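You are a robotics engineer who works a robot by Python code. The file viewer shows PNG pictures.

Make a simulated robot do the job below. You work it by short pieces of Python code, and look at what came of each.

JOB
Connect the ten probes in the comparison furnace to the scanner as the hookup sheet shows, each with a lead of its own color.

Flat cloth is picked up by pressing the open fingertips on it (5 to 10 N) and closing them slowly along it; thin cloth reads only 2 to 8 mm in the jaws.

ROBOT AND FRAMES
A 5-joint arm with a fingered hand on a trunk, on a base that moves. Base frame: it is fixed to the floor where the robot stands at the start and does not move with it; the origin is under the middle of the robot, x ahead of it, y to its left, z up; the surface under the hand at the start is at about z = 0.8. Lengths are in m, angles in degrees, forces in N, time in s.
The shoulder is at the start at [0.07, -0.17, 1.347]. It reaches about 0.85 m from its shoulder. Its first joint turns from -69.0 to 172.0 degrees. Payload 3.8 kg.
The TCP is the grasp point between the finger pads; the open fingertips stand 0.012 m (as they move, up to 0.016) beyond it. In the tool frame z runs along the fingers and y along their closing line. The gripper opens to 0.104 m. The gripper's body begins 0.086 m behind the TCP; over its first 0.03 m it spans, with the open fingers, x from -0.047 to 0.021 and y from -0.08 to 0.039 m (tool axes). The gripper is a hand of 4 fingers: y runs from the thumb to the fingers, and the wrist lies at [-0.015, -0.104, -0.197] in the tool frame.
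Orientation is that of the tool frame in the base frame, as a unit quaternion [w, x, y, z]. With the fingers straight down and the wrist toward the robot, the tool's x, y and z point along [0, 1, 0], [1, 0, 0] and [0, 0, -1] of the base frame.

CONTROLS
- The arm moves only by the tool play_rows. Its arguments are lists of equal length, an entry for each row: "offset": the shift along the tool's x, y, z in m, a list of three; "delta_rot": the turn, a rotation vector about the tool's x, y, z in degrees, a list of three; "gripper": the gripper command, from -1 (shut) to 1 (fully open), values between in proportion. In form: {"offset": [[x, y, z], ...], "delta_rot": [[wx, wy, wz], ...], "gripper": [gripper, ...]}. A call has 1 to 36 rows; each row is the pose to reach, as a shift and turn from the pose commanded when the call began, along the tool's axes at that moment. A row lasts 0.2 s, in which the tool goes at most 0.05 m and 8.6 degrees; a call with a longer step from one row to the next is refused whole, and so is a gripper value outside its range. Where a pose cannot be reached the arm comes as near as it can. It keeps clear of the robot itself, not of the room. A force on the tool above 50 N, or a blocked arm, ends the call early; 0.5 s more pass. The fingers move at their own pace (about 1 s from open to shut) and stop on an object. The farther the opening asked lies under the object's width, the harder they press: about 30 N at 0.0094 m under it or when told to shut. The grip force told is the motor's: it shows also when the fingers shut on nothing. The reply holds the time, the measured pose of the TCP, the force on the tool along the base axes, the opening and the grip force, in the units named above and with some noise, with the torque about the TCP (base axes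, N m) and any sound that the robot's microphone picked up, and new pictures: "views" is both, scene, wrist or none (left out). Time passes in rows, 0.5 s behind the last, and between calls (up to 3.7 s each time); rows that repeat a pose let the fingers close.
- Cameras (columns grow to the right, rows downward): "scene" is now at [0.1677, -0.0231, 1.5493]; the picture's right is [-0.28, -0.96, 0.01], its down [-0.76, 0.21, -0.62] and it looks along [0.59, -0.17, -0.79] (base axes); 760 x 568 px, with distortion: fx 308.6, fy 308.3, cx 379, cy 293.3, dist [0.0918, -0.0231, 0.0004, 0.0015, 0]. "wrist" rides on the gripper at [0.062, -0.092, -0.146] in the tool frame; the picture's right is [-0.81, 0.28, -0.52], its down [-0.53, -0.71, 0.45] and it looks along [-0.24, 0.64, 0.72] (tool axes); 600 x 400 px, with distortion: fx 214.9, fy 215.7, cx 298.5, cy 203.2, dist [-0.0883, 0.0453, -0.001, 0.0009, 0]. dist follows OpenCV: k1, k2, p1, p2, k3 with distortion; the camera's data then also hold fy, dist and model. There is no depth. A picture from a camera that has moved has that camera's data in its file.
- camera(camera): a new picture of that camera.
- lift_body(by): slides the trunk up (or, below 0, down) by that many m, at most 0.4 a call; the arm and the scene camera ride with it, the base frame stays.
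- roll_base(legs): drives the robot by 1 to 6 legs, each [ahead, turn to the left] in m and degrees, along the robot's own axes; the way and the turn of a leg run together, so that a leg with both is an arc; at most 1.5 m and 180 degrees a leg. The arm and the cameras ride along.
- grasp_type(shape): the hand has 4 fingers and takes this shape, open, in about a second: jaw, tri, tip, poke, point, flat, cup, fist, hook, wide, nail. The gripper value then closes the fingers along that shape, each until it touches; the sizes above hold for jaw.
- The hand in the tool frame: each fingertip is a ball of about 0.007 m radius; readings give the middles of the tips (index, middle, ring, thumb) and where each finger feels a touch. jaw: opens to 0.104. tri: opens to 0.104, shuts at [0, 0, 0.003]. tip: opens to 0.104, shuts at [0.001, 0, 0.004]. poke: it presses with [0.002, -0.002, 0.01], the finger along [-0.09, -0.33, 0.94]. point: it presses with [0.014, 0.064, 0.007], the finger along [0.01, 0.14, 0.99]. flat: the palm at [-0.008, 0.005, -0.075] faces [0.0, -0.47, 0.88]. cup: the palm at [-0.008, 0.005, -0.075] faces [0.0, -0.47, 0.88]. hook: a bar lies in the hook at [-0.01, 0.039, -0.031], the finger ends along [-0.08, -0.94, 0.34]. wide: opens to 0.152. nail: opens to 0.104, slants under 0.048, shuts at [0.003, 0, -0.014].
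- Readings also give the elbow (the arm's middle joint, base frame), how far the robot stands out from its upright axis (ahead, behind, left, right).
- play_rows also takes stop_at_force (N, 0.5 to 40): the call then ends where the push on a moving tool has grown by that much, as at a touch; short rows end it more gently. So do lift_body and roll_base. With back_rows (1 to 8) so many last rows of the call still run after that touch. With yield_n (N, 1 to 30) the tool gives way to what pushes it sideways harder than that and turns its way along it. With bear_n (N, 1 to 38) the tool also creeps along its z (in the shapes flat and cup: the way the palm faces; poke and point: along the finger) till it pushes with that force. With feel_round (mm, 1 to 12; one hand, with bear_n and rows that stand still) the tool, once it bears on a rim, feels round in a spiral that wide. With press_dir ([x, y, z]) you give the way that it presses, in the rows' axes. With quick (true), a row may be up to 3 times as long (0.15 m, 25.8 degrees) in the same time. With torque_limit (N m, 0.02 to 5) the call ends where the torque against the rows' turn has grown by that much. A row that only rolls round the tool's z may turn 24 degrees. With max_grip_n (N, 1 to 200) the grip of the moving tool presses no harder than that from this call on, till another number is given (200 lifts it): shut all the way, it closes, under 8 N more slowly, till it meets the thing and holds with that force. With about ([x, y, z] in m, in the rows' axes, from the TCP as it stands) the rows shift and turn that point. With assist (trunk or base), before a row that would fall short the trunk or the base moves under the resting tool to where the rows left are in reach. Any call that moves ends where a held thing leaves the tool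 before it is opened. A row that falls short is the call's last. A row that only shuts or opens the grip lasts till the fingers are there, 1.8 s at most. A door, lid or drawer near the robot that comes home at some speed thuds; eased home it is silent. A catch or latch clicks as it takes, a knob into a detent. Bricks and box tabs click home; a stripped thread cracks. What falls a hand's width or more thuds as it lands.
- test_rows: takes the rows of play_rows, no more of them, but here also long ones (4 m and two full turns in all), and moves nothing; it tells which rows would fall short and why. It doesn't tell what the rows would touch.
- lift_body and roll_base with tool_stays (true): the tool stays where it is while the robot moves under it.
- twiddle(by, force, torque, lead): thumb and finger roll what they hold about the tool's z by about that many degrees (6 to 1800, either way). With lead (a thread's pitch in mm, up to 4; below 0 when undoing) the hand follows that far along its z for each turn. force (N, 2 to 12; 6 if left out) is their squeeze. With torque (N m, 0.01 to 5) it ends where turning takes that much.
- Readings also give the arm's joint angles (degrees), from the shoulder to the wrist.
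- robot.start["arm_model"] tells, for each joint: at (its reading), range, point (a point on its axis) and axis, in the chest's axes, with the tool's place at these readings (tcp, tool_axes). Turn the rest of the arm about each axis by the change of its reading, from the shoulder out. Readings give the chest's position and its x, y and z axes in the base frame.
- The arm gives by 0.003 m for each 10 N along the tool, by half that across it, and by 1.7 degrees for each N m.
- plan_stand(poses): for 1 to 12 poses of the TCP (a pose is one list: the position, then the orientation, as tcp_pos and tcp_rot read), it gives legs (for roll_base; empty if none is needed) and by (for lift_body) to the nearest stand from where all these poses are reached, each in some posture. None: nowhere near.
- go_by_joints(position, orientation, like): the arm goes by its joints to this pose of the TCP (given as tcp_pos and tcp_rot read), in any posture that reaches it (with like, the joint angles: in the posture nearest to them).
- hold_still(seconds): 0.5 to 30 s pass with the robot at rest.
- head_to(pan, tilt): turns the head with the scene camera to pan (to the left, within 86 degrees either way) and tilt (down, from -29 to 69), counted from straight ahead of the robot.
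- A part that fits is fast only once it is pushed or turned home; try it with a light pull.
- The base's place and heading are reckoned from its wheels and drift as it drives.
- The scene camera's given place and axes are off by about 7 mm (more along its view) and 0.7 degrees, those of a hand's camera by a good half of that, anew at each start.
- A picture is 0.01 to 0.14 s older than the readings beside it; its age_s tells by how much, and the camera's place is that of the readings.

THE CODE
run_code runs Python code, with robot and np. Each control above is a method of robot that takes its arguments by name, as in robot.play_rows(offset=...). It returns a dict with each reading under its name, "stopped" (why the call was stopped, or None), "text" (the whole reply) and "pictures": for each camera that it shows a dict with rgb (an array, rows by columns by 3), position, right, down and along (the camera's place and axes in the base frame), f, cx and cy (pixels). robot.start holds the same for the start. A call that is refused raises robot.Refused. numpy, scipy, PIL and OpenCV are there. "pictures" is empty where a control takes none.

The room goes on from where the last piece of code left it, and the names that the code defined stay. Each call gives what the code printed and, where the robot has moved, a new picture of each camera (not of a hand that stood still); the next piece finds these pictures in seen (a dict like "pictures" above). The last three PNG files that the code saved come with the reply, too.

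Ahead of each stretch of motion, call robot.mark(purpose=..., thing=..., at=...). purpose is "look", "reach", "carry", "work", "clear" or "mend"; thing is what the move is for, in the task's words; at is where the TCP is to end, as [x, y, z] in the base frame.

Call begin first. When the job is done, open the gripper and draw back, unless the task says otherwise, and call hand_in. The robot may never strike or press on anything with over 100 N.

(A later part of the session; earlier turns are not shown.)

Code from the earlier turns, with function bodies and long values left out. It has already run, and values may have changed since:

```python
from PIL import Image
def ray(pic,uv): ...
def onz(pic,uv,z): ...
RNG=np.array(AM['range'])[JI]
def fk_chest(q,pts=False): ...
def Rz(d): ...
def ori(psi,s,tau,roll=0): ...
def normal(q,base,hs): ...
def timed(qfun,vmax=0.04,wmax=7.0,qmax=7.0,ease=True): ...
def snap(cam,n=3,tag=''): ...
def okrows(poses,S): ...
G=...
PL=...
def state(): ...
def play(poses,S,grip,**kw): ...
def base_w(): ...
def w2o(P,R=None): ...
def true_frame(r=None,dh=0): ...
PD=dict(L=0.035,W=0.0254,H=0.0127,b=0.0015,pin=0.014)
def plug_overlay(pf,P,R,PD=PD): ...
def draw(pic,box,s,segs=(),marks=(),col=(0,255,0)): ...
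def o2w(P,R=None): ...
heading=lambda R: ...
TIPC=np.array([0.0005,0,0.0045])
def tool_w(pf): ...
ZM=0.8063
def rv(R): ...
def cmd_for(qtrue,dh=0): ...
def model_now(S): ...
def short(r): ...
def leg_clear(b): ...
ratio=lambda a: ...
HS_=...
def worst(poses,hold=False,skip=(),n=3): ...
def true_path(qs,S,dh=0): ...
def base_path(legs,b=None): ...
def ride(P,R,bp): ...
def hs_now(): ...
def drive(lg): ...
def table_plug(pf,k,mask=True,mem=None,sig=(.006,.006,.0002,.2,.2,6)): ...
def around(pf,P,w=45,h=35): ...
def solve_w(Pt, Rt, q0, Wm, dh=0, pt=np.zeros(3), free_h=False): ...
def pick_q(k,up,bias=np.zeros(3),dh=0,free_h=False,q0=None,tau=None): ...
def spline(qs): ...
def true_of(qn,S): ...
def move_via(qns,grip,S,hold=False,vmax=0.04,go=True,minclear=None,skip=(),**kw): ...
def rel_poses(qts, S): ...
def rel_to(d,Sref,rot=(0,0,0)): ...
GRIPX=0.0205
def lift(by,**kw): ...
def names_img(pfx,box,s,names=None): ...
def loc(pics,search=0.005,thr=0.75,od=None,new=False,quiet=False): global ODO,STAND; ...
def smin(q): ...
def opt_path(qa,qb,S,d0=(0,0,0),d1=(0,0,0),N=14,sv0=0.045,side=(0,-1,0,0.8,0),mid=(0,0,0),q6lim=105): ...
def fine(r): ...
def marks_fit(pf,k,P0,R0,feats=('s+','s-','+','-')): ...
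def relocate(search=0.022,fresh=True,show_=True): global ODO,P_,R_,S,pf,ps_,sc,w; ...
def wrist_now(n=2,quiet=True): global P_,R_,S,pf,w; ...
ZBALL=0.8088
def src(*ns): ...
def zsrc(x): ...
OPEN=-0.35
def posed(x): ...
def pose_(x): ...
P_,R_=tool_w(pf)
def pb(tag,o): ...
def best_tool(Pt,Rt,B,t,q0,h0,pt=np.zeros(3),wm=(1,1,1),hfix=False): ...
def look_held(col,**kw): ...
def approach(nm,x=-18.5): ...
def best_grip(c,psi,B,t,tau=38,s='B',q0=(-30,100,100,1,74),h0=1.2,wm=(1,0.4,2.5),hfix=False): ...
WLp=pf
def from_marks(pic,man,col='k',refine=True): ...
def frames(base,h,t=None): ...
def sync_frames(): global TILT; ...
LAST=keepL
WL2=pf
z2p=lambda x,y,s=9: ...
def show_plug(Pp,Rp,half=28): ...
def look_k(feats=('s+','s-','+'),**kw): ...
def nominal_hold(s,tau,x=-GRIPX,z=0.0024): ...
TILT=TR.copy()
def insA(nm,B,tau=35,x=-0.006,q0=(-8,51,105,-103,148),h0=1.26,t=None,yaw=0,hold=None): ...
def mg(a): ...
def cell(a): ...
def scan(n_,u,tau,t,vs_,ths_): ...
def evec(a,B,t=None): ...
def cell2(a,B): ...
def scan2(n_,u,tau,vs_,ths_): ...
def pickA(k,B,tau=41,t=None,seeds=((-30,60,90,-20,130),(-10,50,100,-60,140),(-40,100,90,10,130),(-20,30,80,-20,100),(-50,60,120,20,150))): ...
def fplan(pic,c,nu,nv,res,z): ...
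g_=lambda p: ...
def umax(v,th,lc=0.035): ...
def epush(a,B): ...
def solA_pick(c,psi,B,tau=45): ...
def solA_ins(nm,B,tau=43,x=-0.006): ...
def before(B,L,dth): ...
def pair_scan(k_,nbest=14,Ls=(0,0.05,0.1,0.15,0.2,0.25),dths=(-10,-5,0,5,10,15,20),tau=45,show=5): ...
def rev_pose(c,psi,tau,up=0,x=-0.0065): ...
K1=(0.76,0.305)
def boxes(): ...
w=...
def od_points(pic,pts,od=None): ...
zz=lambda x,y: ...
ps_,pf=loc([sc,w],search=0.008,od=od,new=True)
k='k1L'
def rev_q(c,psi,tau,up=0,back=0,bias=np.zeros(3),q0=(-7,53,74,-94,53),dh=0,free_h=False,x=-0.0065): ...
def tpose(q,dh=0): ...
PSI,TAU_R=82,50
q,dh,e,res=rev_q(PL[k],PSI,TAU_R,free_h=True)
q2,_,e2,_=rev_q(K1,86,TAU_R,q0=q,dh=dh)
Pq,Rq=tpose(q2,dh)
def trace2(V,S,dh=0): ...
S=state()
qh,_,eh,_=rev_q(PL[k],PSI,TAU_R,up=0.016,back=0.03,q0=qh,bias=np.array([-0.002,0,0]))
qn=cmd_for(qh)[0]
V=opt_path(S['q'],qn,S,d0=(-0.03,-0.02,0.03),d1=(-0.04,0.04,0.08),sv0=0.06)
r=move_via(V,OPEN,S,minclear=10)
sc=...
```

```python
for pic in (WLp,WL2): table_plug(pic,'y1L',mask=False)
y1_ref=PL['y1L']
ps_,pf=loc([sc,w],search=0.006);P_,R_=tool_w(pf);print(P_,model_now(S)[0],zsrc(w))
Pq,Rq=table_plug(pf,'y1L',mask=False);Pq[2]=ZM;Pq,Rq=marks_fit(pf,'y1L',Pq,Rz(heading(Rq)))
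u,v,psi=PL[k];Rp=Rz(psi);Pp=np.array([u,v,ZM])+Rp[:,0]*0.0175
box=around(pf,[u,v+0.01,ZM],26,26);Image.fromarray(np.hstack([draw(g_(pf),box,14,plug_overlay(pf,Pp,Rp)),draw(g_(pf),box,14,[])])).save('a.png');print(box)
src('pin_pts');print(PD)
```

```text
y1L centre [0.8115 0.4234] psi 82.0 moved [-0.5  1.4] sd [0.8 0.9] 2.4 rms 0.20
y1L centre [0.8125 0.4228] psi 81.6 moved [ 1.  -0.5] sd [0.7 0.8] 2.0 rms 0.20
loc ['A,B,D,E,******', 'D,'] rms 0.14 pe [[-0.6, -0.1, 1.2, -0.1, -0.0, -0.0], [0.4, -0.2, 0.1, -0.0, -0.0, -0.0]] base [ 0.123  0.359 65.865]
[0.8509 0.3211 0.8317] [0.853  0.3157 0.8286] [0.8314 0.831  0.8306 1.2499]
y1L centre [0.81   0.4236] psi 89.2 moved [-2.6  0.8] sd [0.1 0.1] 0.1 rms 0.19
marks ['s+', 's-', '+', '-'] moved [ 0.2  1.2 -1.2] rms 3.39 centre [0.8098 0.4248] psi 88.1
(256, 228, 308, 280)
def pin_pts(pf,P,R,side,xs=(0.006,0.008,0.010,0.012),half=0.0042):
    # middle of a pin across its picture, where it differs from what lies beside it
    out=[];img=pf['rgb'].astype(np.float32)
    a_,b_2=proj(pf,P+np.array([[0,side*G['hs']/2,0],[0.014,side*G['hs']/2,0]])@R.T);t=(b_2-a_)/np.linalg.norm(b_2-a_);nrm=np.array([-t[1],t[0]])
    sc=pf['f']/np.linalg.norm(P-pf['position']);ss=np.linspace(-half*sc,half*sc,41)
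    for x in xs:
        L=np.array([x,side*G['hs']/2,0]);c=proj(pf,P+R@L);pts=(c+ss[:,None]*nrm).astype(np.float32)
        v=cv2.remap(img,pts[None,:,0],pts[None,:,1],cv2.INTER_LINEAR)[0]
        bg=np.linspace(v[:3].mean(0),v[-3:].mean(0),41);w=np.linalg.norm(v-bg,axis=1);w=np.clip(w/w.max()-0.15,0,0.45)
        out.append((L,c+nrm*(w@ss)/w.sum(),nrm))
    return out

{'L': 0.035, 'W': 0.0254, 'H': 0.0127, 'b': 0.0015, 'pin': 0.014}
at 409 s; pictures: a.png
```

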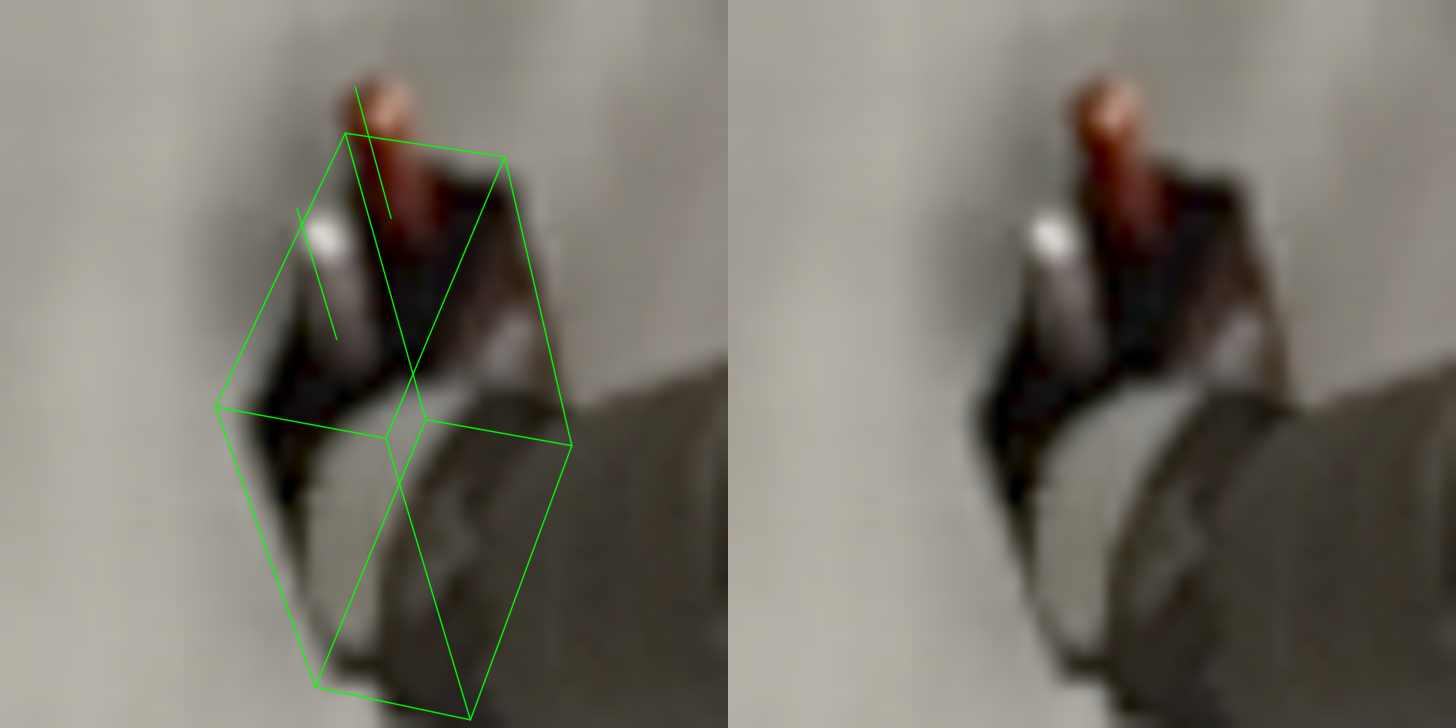

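```python
z2p=lambda x,y,s=14:((x+0.5)/s-0.5+box[0],(y+0.5)/s-0.5+box[1])
t1=onz(pf,np.array(z2p(383,108)),ZM);t2=onz(pf,np.array(z2p(323,238)),ZM);print(t1,t2,np.linalg.norm(t1-t2),'model tips',[(Pp+Rp@[0.0135,s_*G['hs']/2,0]).round(4) for s_ in (-1,1)])
print('ray dir',ray(pf,np.array(z2p(350,170))),pf['position'])
```

```text
[0.8645 0.2963 0.8063] [0.8529 0.2991 0.8063] 0.011994784370592268 model tips [array([0.8629, 0.3017, 0.8063]), array([0.8521, 0.3044, 0.8063])]
ray dir [[ 0.3828 -0.8472 -0.3684]] [0.7773 0.478  0.8844]
at 409 s; pictures: none, as the robot has not moved
```

```python
PL[k]=(0.8503,0.2712,76.5);bias=model_now(S)[0]-P_;qs_=[];q=model_now(S)[2]
for up,back in ((0.010,0.018),(0.004,0.008),(0.0008,0.0)):
    cpt=np.array(PL[k][:2])+(Rz(PL[k][2])[:2,0]-Rz(PSI)[:2,0])*0.011
    q,_,e,_=rev_q(cpt,PSI,TAU_R,up=up,back=back,q0=q,bias=bias);qs_.append(q);Pq,Rq=tpose(q);print(e.round(1),'e %.0f'%(cmd_for(q)[1]*1e3),worst([(Pq-bias,Rq)],skip=('table',)))
ps=rel_poses(qs_,S);f=okrows(ps,S);print(f)
if not f:
    r=play(ps,S,OPEN);short(r);print(r.get('touch'));wrist_now(3,False);print(P_,zsrc(w))
    u,v,psi=PL[k];Rp=Rz(psi);Pp=np.array([u,v,ZM])+Rp[:,0]*0.0175;t=np.array(LAST['fingertips']);print('tips in plug frame',((P_+t[[0,3]]@R_.T-Pp)@Rp*1e3).round(1).tolist())
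    box=around(pf,[u,v+0.01,ZM],26,26);Image.fromarray(np.hstack([draw(g_(pf),box,14,plug_overlay(pf,Pp,Rp)),draw(g_(pf),box,14,[])])).save('a.png')
```

```text
[ 0.1 -0.8  0. ] e 16 [('probeA', 18, 9, 0), ('probeF', 19, 0, 0), ('furnace', 19, 2, 0)]
[ 0. -0.  0.] e 15 [('probeF', 14, 8, 0), ('probeA', 14, 9, 0), ('furnace', 21, 2, 0)]
[-0.1  0.7 -0. ] e 15 [('probeF', 7, 8, 0), ('probeA', 14, 9, 0), ('furnace', 22, 2, 0)]
None
t 409.7 F [-0.9 -0.1  1. ] now [-0.9 -0.1  1. ] T [-0.03, 0.0, -0.02] tilt [2.25 0.  ] w 0.0356 0.0 [ -7.8  55.4  78.7 -99.   49.5] []
None
loc ['D,'] rms 0.14 pe [[-0.0, 0.1, 0.7, -0.0, -0.0, 0.0]] base [ 0.123  0.359 65.869]
[0.8554 0.2855 0.8131] [0.8134 0.8127 0.8122 1.2499]
tips in plug frame [[-3.4, -24.9, 4.5], [-7.5, 22.6, 4.7]]
at 410 s; pictures: scene, wrist, a.png
```

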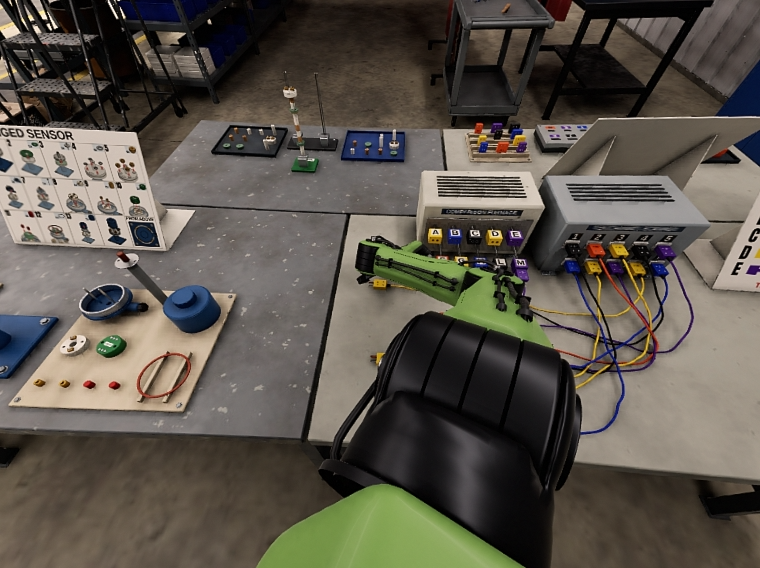

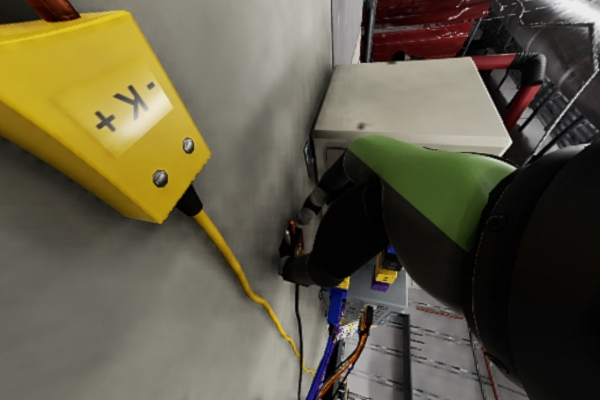

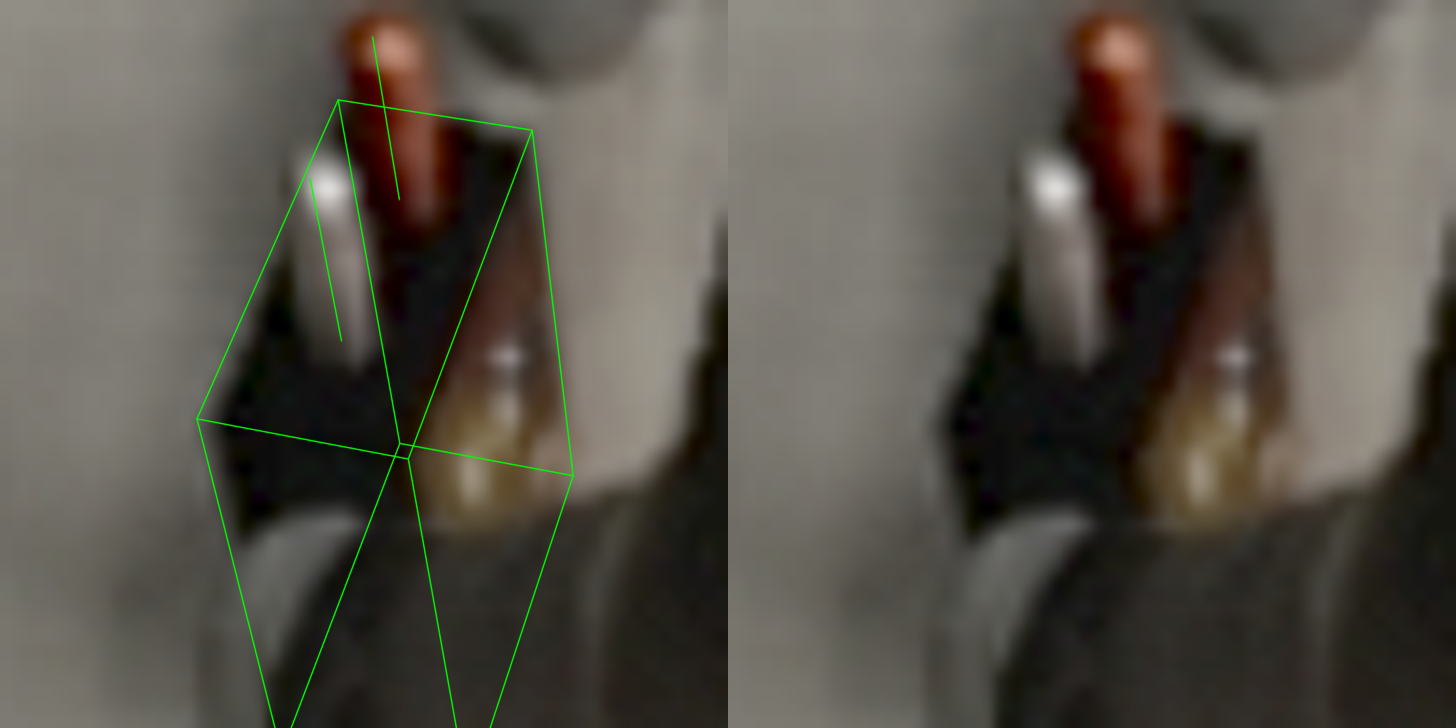

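```python
S=state();d=Rp@np.array([-0.004,0.001,-0.0013]);p1_=rel_to(d,S,rot=(0,0,-3.5));ps=[p1_,p1_];f=okrows(ps,S);print(f,worst([(P_+d,Rz(-3.5)@R_)],skip=('table',)))
if not f:
    r=play(ps,S,[OPEN,-1]);short(r);print(r.get('touch'),r['fingertips']);wrist_now(3,False);print(P_,zsrc(w))
    t=np.array(LAST['fingertips']);print('tips in plug frame',((P_+t[[0,3]]@R_.T-Pp)@Rp*1e3).round(1).tolist())
    box=around(pf,[u,v+0.01,ZM],26,26);Image.fromarray(np.hstack([draw(g_(pf),box,14,plug_overlay(pf,Pp,Rp)),draw(g_(pf),box,14,[])])).save('a.png')
```

```text
None [('probeF', 3, 8, 0), ('probeA', 12, 9, 0), ('rodF', 20, 8, 0)]
t 411.4 F [0.1 0.2 0.8] now [0.1 0.2 0.8] T [0.02, 0.01, 0.03] tilt [2.24 0.01] w 0.0186 29.7 [  -6.    54.7   76.5 -100.3   50.1] []
[[-0.0003, 0.0116, 0.0033], None, None, [-0.0001, -0.014, 0.0031]] [[-0.0004, 0.0144, 0.0033], [-0.0089, -0.0033, -0.0525], [-0.0246, -0.007, -0.0617], [0.0002, -0.0181, 0.0025]]
loc [''] rms 0.14 pe  base [ 0.123  0.359 65.864]
[0.8533 0.2823 0.8118] [0.8117 0.8126 0.8103 1.2499]
tips in plug frame [[-8.2, -14.8, 3.7], [-8.6, 17.7, 3.7]]
at 411 s; pictures: scene, wrist, a.png
```

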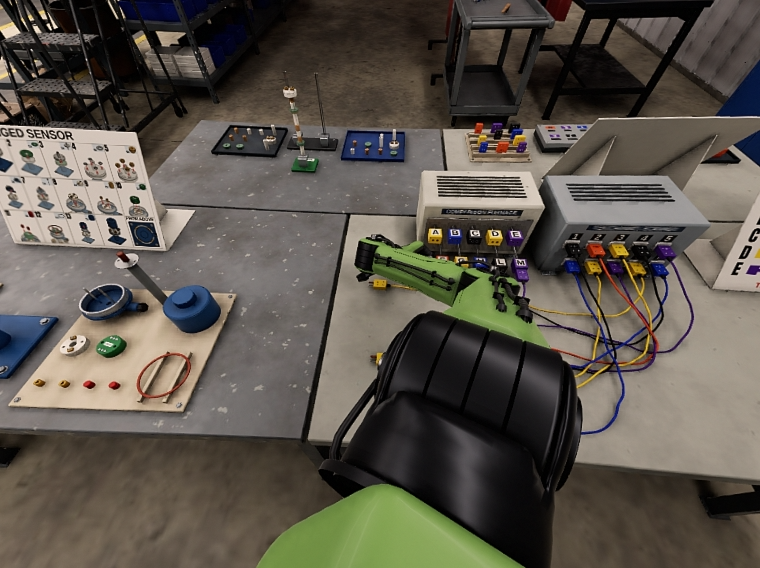

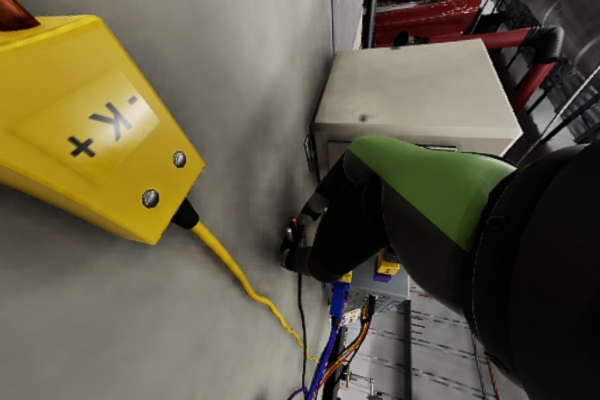

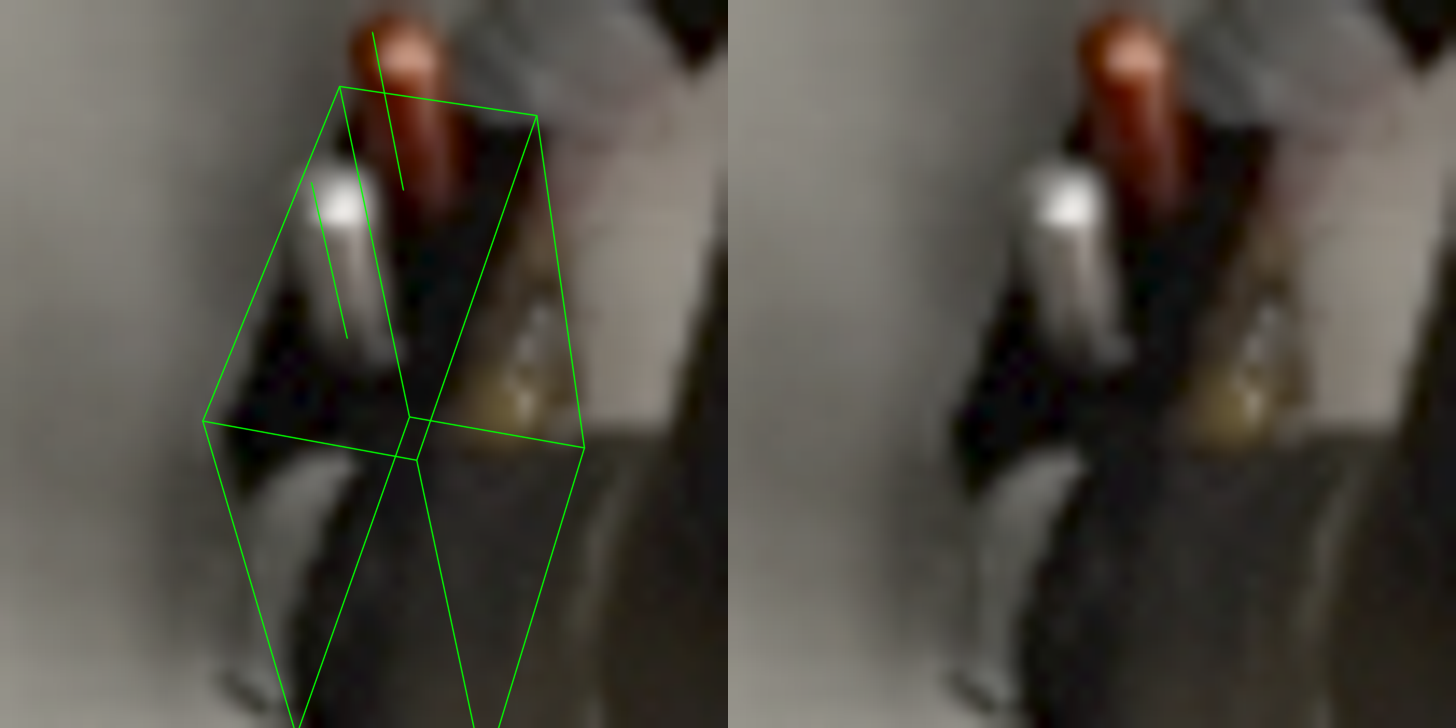

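```python
S=state();Pm,Rm,qm=model_now(S);pin0=P_+R_@TIPC;cen=np.r_[PL[k][:2],ZM]
tgt=np.r_[0.761,0.305,0]+Rz(9)@np.r_[(pin0-cen)[:2],0];D=tgt-np.r_[pin0[:2],0];print(D)
way=[(0.03,0.25,0.005,0.0),(0.22,0.45,0.012,0.15),(0.52,0.68,0.015,0.45),(0.82,0.9,0.013,0.8),(0.97,1,0.006,1),(1,1,0.0012,1)]
qs_=[];q=qm
for a_,b2,z_,t_ in way:
    F=Rz(PL[k][2]+9*t_);q,_,e,_=solve_w(Pm+Rm@TIPC+[D[0]*a_,D[1]*b2,z_],Rz(9*t_)@Rm,q,np.diag([1,0.5,1])@F.T,0,TIPC);qs_.append(q);Pq,Rq=tpose(q);print(q.round(),(F.T@e).round(1),'e %.0f'%(cmd_for(q)[1]*1e3),worst([(Pq-(Pm-P_),Rq)],skip=('table',),n=1))
ps=rel_poses(qs_,S);f=okrows(ps,S);print(f)
if not f and min((qs_[-1]-RNG[:,0]).min(),(RNG[:,1]-qs_[-1]).min())>1.5:
    robot.mark(purpose='carry',thing='black lead plug, out from under probe F onto open table',at=ps[-1][0].tolist())
    r=play(ps,S,-1);short(r);print(r.get('touch'));wrist_now(3,False);print(P_,zsrc(w))
    PL[k]=(0.761,0.305,85.5);u,v,psi=PL[k];Rp=Rz(psi);Pp=np.array([u,v,ZM])+Rp[:,0]*0.0175
    box=around(pf,[u,v+0.01,ZM],26,26);Image.fromarray(np.hstack([draw(g_(pf),box,14,plug_overlay(pf,Pp,Rp)),draw(g_(pf),box,14,[])])).save('a.png')
```

```text
[-0.0906  0.0341  0.    ]
[  -6.   55.   77. -102.   50.] [ 0.1 -0.4  0. ] e 15 [('probeF', 12, 8, 0)]
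[  -8.   55.   83. -106.   51.] [-0.1  0.4 -0. ] e 14 [('probeF', 13, 0, 0)]
[ -12.   55.   91. -109.   53.] [-0.1  0.5 -0. ] e 14 [('probeF', 25, 0, 0)]
[ -17.   54.   99. -111.   55.] [ 0.1 -0.6 -0. ] e 15 [('probeF', 50, 1, 0)]
[ -19.   54.  102. -111.   57.] [ 0.5 -2.2 -0. ] e 15 [('probeF', 62, 1, 0)]
[ -19.   53.  102. -110.   58.] [ 0.6 -2.8 -0.1] e 16 [('probeF', 64, 1, 0)]
None
t 412.9 F [ 0.8 -0.2  0.5] now [ 0.8 -0.2  0.5] T [-0.02, -0.01, 0.0] tilt [2.25 0.01] w 0.0185 29.8 [ -19.8   53.3  103.  -110.3   57.7] []
[[0.0, 0.0119, 0.0029], None, None, [-0.0007, -0.0141, 0.0038]]
loc [''] rms 0.14 pe  base [ 0.123  0.359 65.869]
[0.7594 0.3125 0.8115] [0.8115 0.8115 0.8111 1.2499]
at 413 s; pictures: scene, wrist, a.png
```

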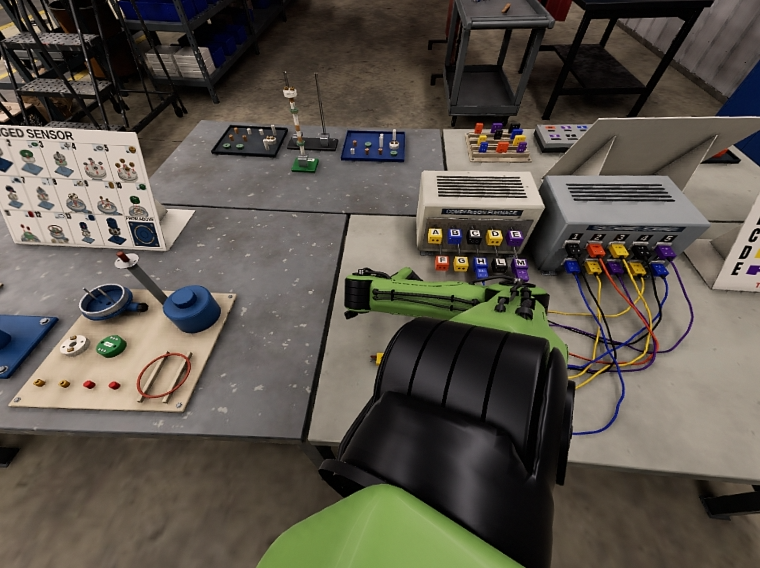

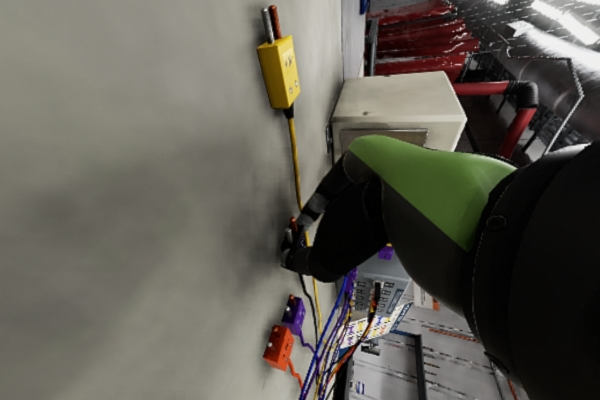

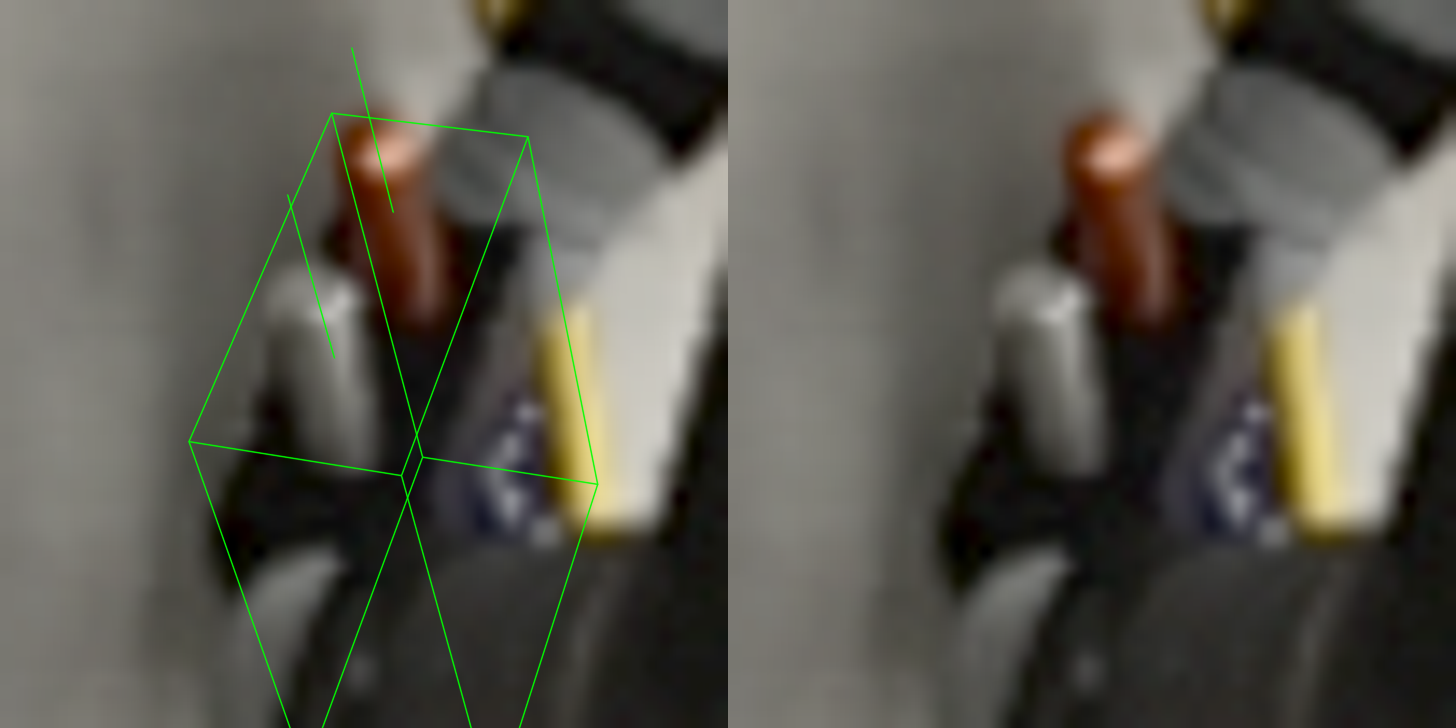

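```python
PL[k]=(0.7565,0.301,85.);S=state();b=base_w()
for th in (40,42,43,44):
    B=np.r_[b[:2],th];i_=[a for a in solA_ins('L',B) if a['q'][3]<-70];p_=solA_pick(PL[k],PL[k][2],B)
    print(B.round(3),'lc %.3f'%leg_clear(B),['ins e%.0f/%.0f m%.0f h%.3f'%(a['ep']*1e3,epush(a,B),mg(a),a['h']) for a in i_],['pick e%.0f m%.0f h%.3f r%.2f'%(a['ep']*1e3,mg(a),a['h'],ratio(a)) for a in p_],hs_now())
def grip_at(k,B,h,up,q0,tau=45,s='A',t=None):
    u,v,psi=PL[k];R=ori(psi,s,tau);ct=np.array([u,v,ZBALL+up])+Rz(psi)[:,0]*(0.0175-GRIPX);return best_tool(ct-R@TIPC,R,B,TILT if t is None else t,np.array(q0,float),h,TIPC,hfix=True)
B2=np.r_[b[:2],42.];a=grip_at(k,B2,hs_now(),0.05,(-33,65,107,-20,123));pb('hover',a)
V=opt_path(S['q'],a['qn'],S,d0=(0,0.03,0.12),d1=(0,0,0.04),sv0=0.06);print('min sv %.3f'%min(smin(x) for x in V));trace2(V,S)
Pe,Re,_=true_of(a['qn'],S);rd=ride(Pe,Re,base_path([[0,42-b[2]]]));print(worst(rd),rd[-1][0])
```

```text
[ 0.123  0.359 40.   ] lc 0.044 ['ins e17/21 m13 h1.240'] ['pick e8 m32 h1.233 r0.19'] 1.2456
[ 0.123  0.359 42.   ] lc 0.044 ['ins e18/22 m8 h1.262'] ['pick e12 m34 h1.271 r0.26'] 1.2456
[ 0.123  0.359 43.   ] lc 0.045 ['ins e18/22 m7 h1.272'] ['pick e15 m34 h1.290 r0.30'] 1.2456
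[ 0.123  0.359 44.   ] lc 0.047 ['ins e18/22 m5 h1.282'] ['pick e17 m35 h1.309 r0.34'] 1.2456
hover q [-43.  85. 118. -45. 145.] qn [-43.  84. 110. -37. 146.] h 1.247 err [-12.5   2.3 -10.5] res 2.0 e 4 ratio 0.13
min sv 0.052
[ -18.   54.   97. -103.   58.] [0.764 0.311 0.821] z [ 0.01 -0.73 -0.68] cam [0.67 0.47 0.88] e 15 r 0.37
[ -22.   58.  104. -104.   64.] [0.766 0.33  0.848] z [ 0.12 -0.67 -0.73] cam [0.66 0.47 0.9 ] e 15 r 0.35
[ -24.   60.  110. -104.   71.] [0.765 0.352 0.866] z [ 0.2  -0.59 -0.78] cam [0.65 0.49 0.93] e 16 r 0.34
[ -25.   62.  114. -102.   77.] [0.764 0.375 0.877] z [ 0.26 -0.49 -0.83] cam [0.64 0.5  0.95] e 18 r 0.33
[ -25.   63.  116. -100.   84.] [0.763 0.398 0.884] z [ 0.3  -0.38 -0.87] cam [0.64 0.51 0.96] e 19 r 0.33
[-26.  64. 118. -97.  89.] [0.762 0.422 0.887] z [ 0.32 -0.27 -0.91] cam [0.63 0.52 0.98] e 20 r 0.34
[-26.  65. 119. -93.  95.] [0.76  0.445 0.889] z [ 0.33 -0.14 -0.93] cam [0.63 0.53 0.99] e 20 r 0.35
[-26.  65. 120. -88. 101.] [0.757 0.468 0.888] z [ 0.32 -0.02 -0.95] cam [0.62 0.53 1.  ] e 20 r 0.37
[-27.  65. 120. -82. 107.] [0.754 0.491 0.887] z [ 0.3   0.11 -0.95] cam [0.62 0.54 1.01] e 20 r 0.41
[-28.  66. 119. -76. 113.] [0.751 0.514 0.885] z [ 0.27  0.23 -0.94] cam [0.62 0.54 1.02] e 19 r 0.47
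[-30.  68. 118. -68. 120.] [0.745 0.537 0.88 ] z [ 0.21  0.34 -0.92] cam [0.62 0.55 1.02] e 15 r 0.58
[-32.  70. 116. -60. 126.] [0.738 0.557 0.873] z [ 0.15  0.44 -0.89] cam [0.62 0.55 1.02] e 11 r 0.59
[-35.  74. 115. -53. 133.] [0.73  0.567 0.867] z [ 0.08  0.52 -0.85] cam [0.62 0.54 1.02] e 8 r 0.39
[-39.  79. 112. -45. 139.] [0.727 0.562 0.861] z [ 0.01  0.52 -0.85] cam [0.63 0.53 1.01] e 4 r 0.21
[-42.  83. 110. -39. 144.] [0.726 0.563 0.858] z [-0.05  0.53 -0.85] cam [0.64 0.52 1.02] e 4 r 0.13
[-43.  84. 110. -37. 146.] [0.726 0.563 0.857] z [-0.08  0.53 -0.85] cam [0.64 0.52 1.02] e 4 r 0.11
[('table', 13, 3, 0), ('probeF', 61, 1, 0), ('rodF', 91, 1, 0)]
[('table', 48, 0, 0), ('probeF', 51, 1, 11), ('probeG', 74, 1, 11)] [0.7564 0.299  0.8601]
at 413 s; pictures: scene, wrist
```

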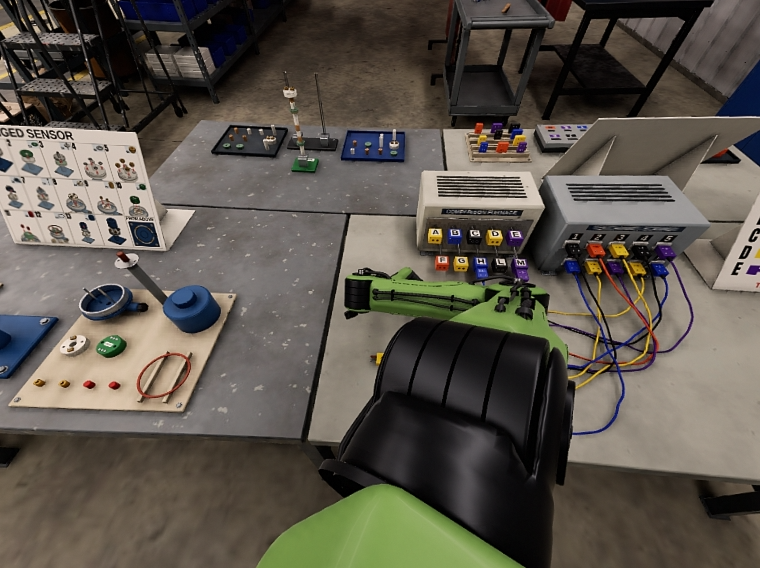

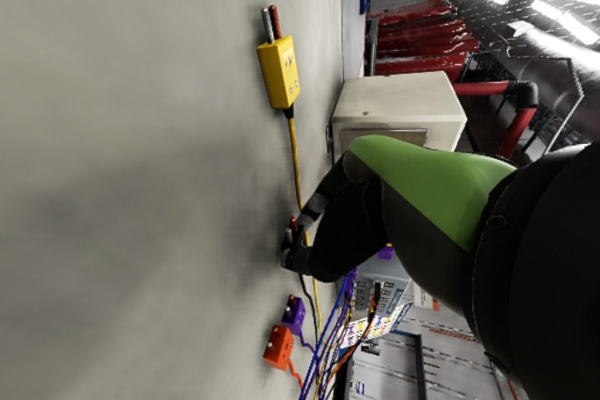

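```python
robot.mark(purpose='clear',thing='black lead plug set on the table',at=(S['P']+[0,0,0.045]).tolist())
r=play([(S['P'],S['R'])],S,OPEN);short(r)
r=lift(0.045);short(r);S=state();b=base_w();B2=np.r_[b[:2],40.5]
a=grip_at(k,B2,hs_now()-0.045,0.0,(-33,65,107,-20,123));pb('pick',a)
V=opt_path(S['q'],a['qn'],S,d0=(0,0.03,0.05),d1=(0,0,0.03),sv0=0.06);print('min sv %.3f'%min(smin(x) for x in V))
robot.mark(purpose='reach',thing='black lead plug for probe L',at=w2o(np.array([0.756,0.298,0.812])).tolist())
r=move_via(V,OPEN,S,minclear=25)
if fine(r):
    r=drive([[0.,float(40.5-b[2])]]);relocate();sync_frames()
    Image.fromarray(w['rgb']).resize((1500,1000),Image.LANCZOS).save('a.png')
```

```text
t 414.3 F [ 0.  -0.1  0. ] now [ 0.5  0.8 -0.1] T [0.0, -0.02, 0.0] tilt [2.24 0.01] w 0.0348 0.1 [ -19.6   53.3  103.  -110.3   57.6] []
t 415.5 F [-0.3 -0.3 -0.6] now [-0.3 -0.3 -0.6] T [0.0, 0.02, 0.02] tilt [2.25 0.01] w 0.0348 0.0 [ -19.8   53.4  103.2 -110.8   57.7] []
pick q [-32.  62. 100. -14. 120.] qn [-33.  63.  93.  -6. 124.] h 1.246 err [ 0.2 -0.5 -0.3] res 0.0 e 9 ratio 0.23
min sv 0.059
path rows 17 offset [17, 17, 17, 17, 17, 17, 15, 13, 12, 9, 7, 5, 5, 5, 6, 7, 8] min ratio 0.21 centres [2.4, 2.0, -2.0, -2.0, -2.0] clear [('table', 46, 0, 16), ('probeF', 62, 0, 0), ('probeA', 84, 1, 0)] 
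t 419.2 F [-0.  -0.7 -0.1] now [-0.  -0.7 -0.1] T [-0.01, 0.0, 0.01] tilt [2.24 0.01] w 0.0349 0.1 [-32.4  63.  101.1 -15.  121.3] []
drove [[0.0, -25.369]] None tilt [ 2.24 -0.01] F [0.6 0.6 0.4]
loc ['A,B,D,E,******', 'A,B,C,D,E,'] rms 0.06 pe [[-0.3, 0.0, 0.1, -0.0, 0.0, -0.0], [0.3, -0.0, 0.3, 0.0, -0.0, 0.0]] base [ 0.13   0.357 40.398]
tool [0.7585 0.2958 0.8576] model-seen [ 1.2 -1.6  1.7] hs 1.291 base off wheels [ 0.001  0.001 -0.744]
frame offsets [[0.4, -2.2, 0.1], [-0.0, 3.1, 0.0]]
at 421 s; pictures: scene, wrist, b.png, a.png
```

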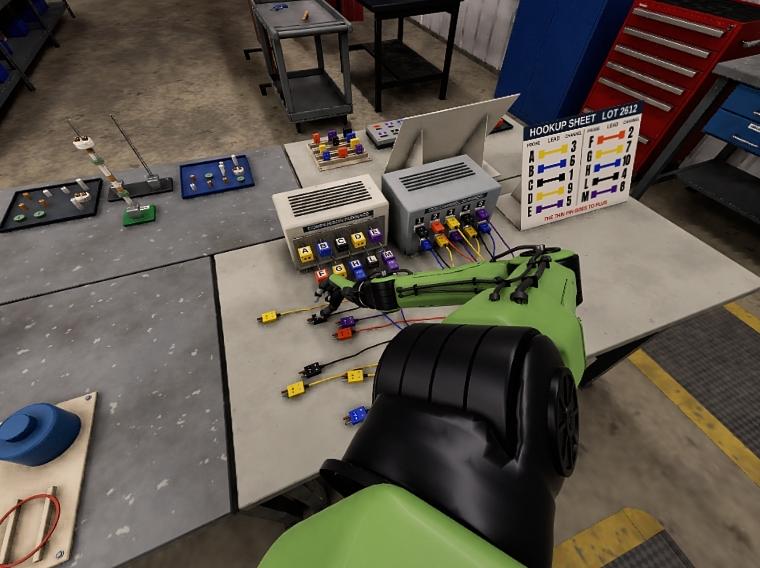

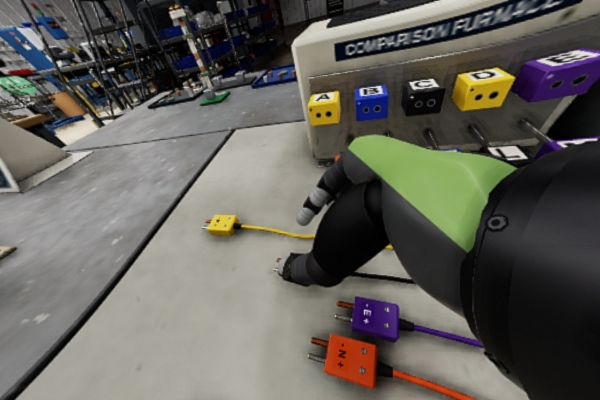

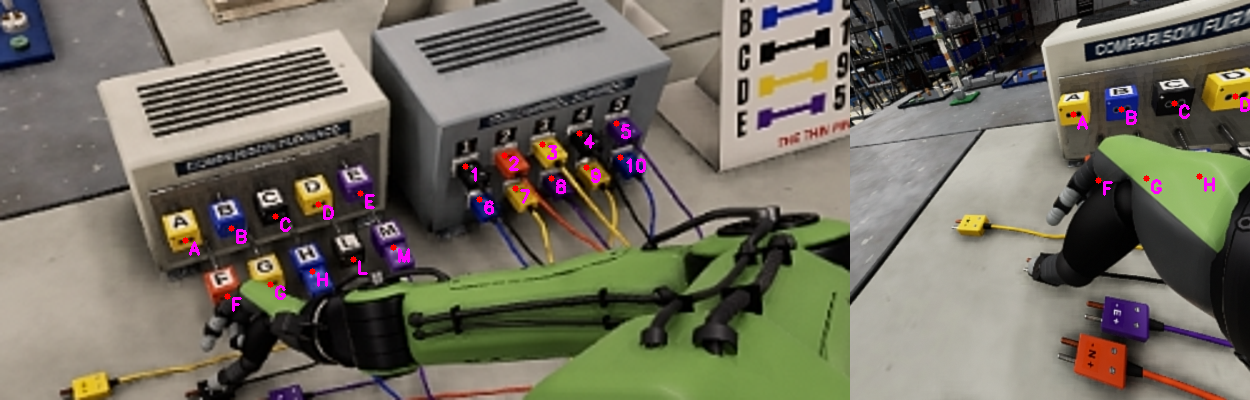

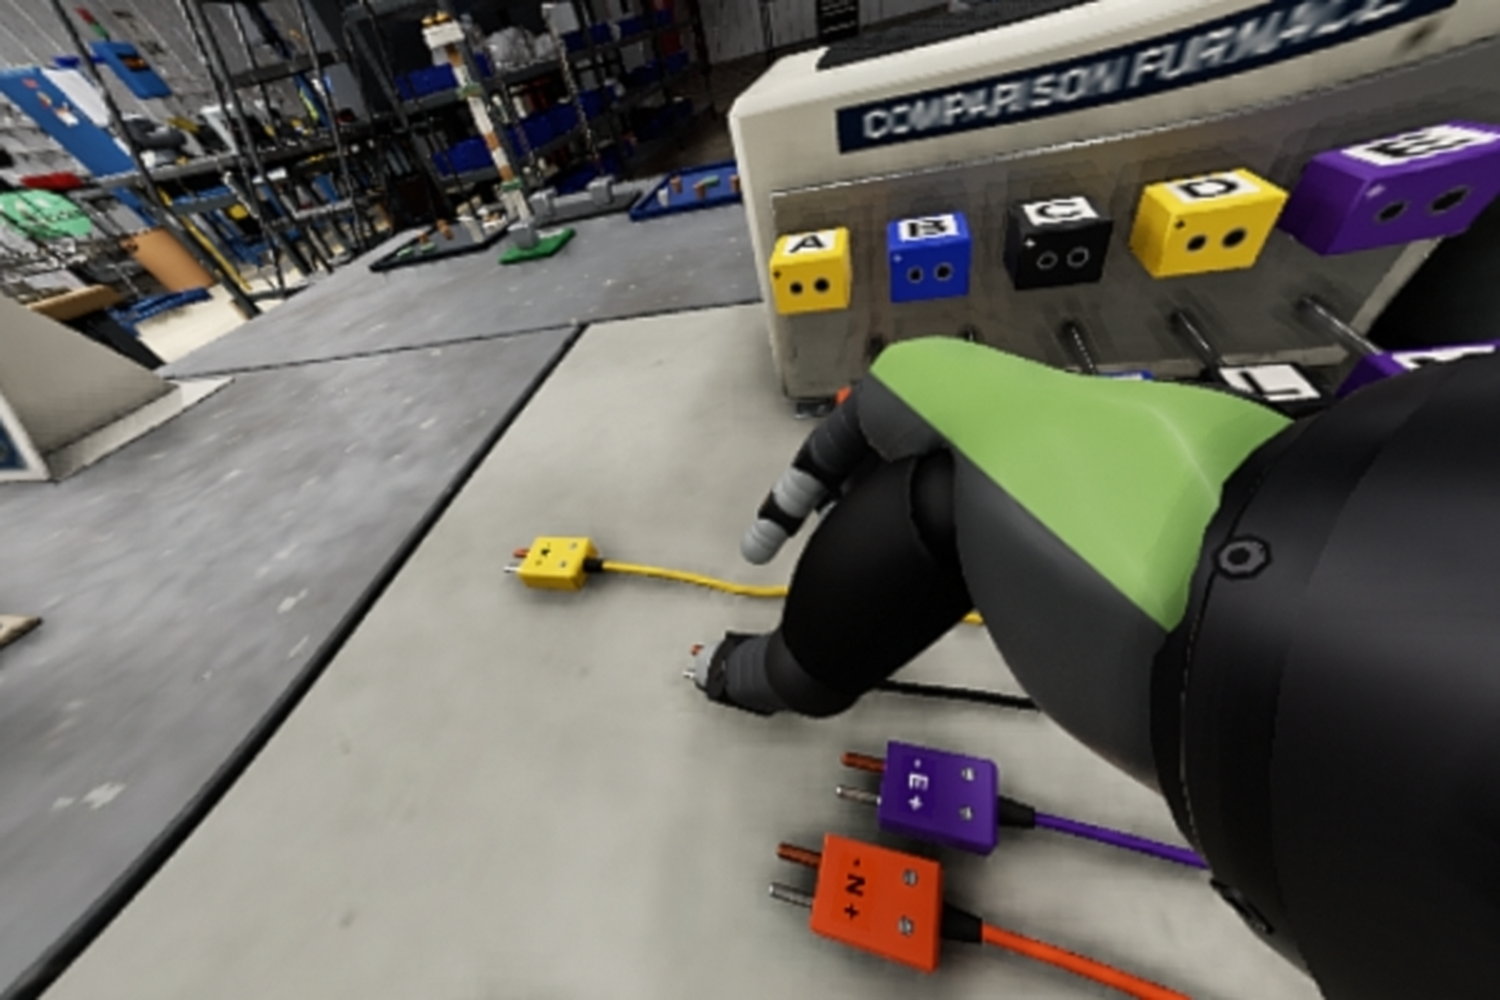

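```python
WA1=pf;SA1=ps_
for k_ in ('p1L','oL','y1L'):
    Pq,Rq=table_plug(pf,k_,mask=False);Pq[2]=ZM;Pq,Rq=marks_fit(pf,k_,Pq,Rz(heading(Rq)))
for k_ in ('y2L','y3L','b1L'): table_plug(ps_,k_,mask=False)
u,v,psi=PL[k];Rp=Rz(psi);Pp=np.array([u,v,ZM])+Rp[:,0]*0.0175
Image.fromarray(np.hstack([draw(g_(pf),around(pf,[u,v,ZM],26,26),12,plug_overlay(pf,Pp,Rp)),draw(g_(ps_),around(ps_,[u,v,ZM],26,26),12,plug_overlay(ps_,Pp,Rp))])).save('a.png')
bias=model_now(S)[0]-P_
for fh in (True,False): q,dh,e,res=pick_q(k,0,bias,tau=45,free_h=fh,dh=-0.045);print(q.round(),dh,e.round(1),cmd_for(q,dh)[1])
print('tip centre in plug frame',(Rp.T@(P_+R_@TIPC-Pp)*1e3).round(1),np.degrees(rv(Rp.T@R_@nominal_hold('A',45)[1])).round(1))
```

```text
p1L centre [0.7187 0.2348] psi 83.9 moved [ 0.2 -2.2] sd [0.1 0.2] 0.3 rms 0.14
marks ['s+', 's-', '+', '-'] moved [ 1.1 -0.9  0.2] rms 0.24 centre [0.7198 0.2339] psi 84.1
oL centre [0.6872 0.2526] psi 84.5 moved [-0.8 -2.1] sd [0.1 0.1] 0.3 rms 0.17
marks ['s+', 's-', '+', '-'] moved [ 1.  -0.4  0.2] rms 0.29 centre [0.6883 0.2522] psi 84.7
y1L centre [0.8125 0.423 ] psi 88.0 moved [ 2.5 -0.6] sd [0.3 0.4] 0.9 rms 0.20
marks ['s+', 's-', '+', '-'] moved [ 0.5 -0.3  0.7] rms 1.13 centre [0.8132 0.4227] psi 88.7
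y2L centre [0.5911 0.3993] psi 87.2 moved [-0.9 -1.7] sd [0.4 0.6] 1.6 rms 0.16
y3L centre [0.5705 0.2643] psi 79.9 moved [ 0.5 -2.7] sd [0.4 0.6] 1.8 rms 0.25
b1L centre [0.4852 0.2872] psi 90.4 moved [-0.8  0.2] sd [0.3 0.5] 1.5 rms 0.17
[-33.  63. 100. -14. 121.] -0.04228881979329249 [ 0. -0. -0.] 0.00845243545860239
[-33.  64. 101. -15. 122.] -0.045 [0.2 0.5 0. ] 0.008058976308061199
tip centre in plug frame [-19.   -2.5  48.5] [-0.3  0.1 -0.3]
at 421 s; pictures: a.png
```

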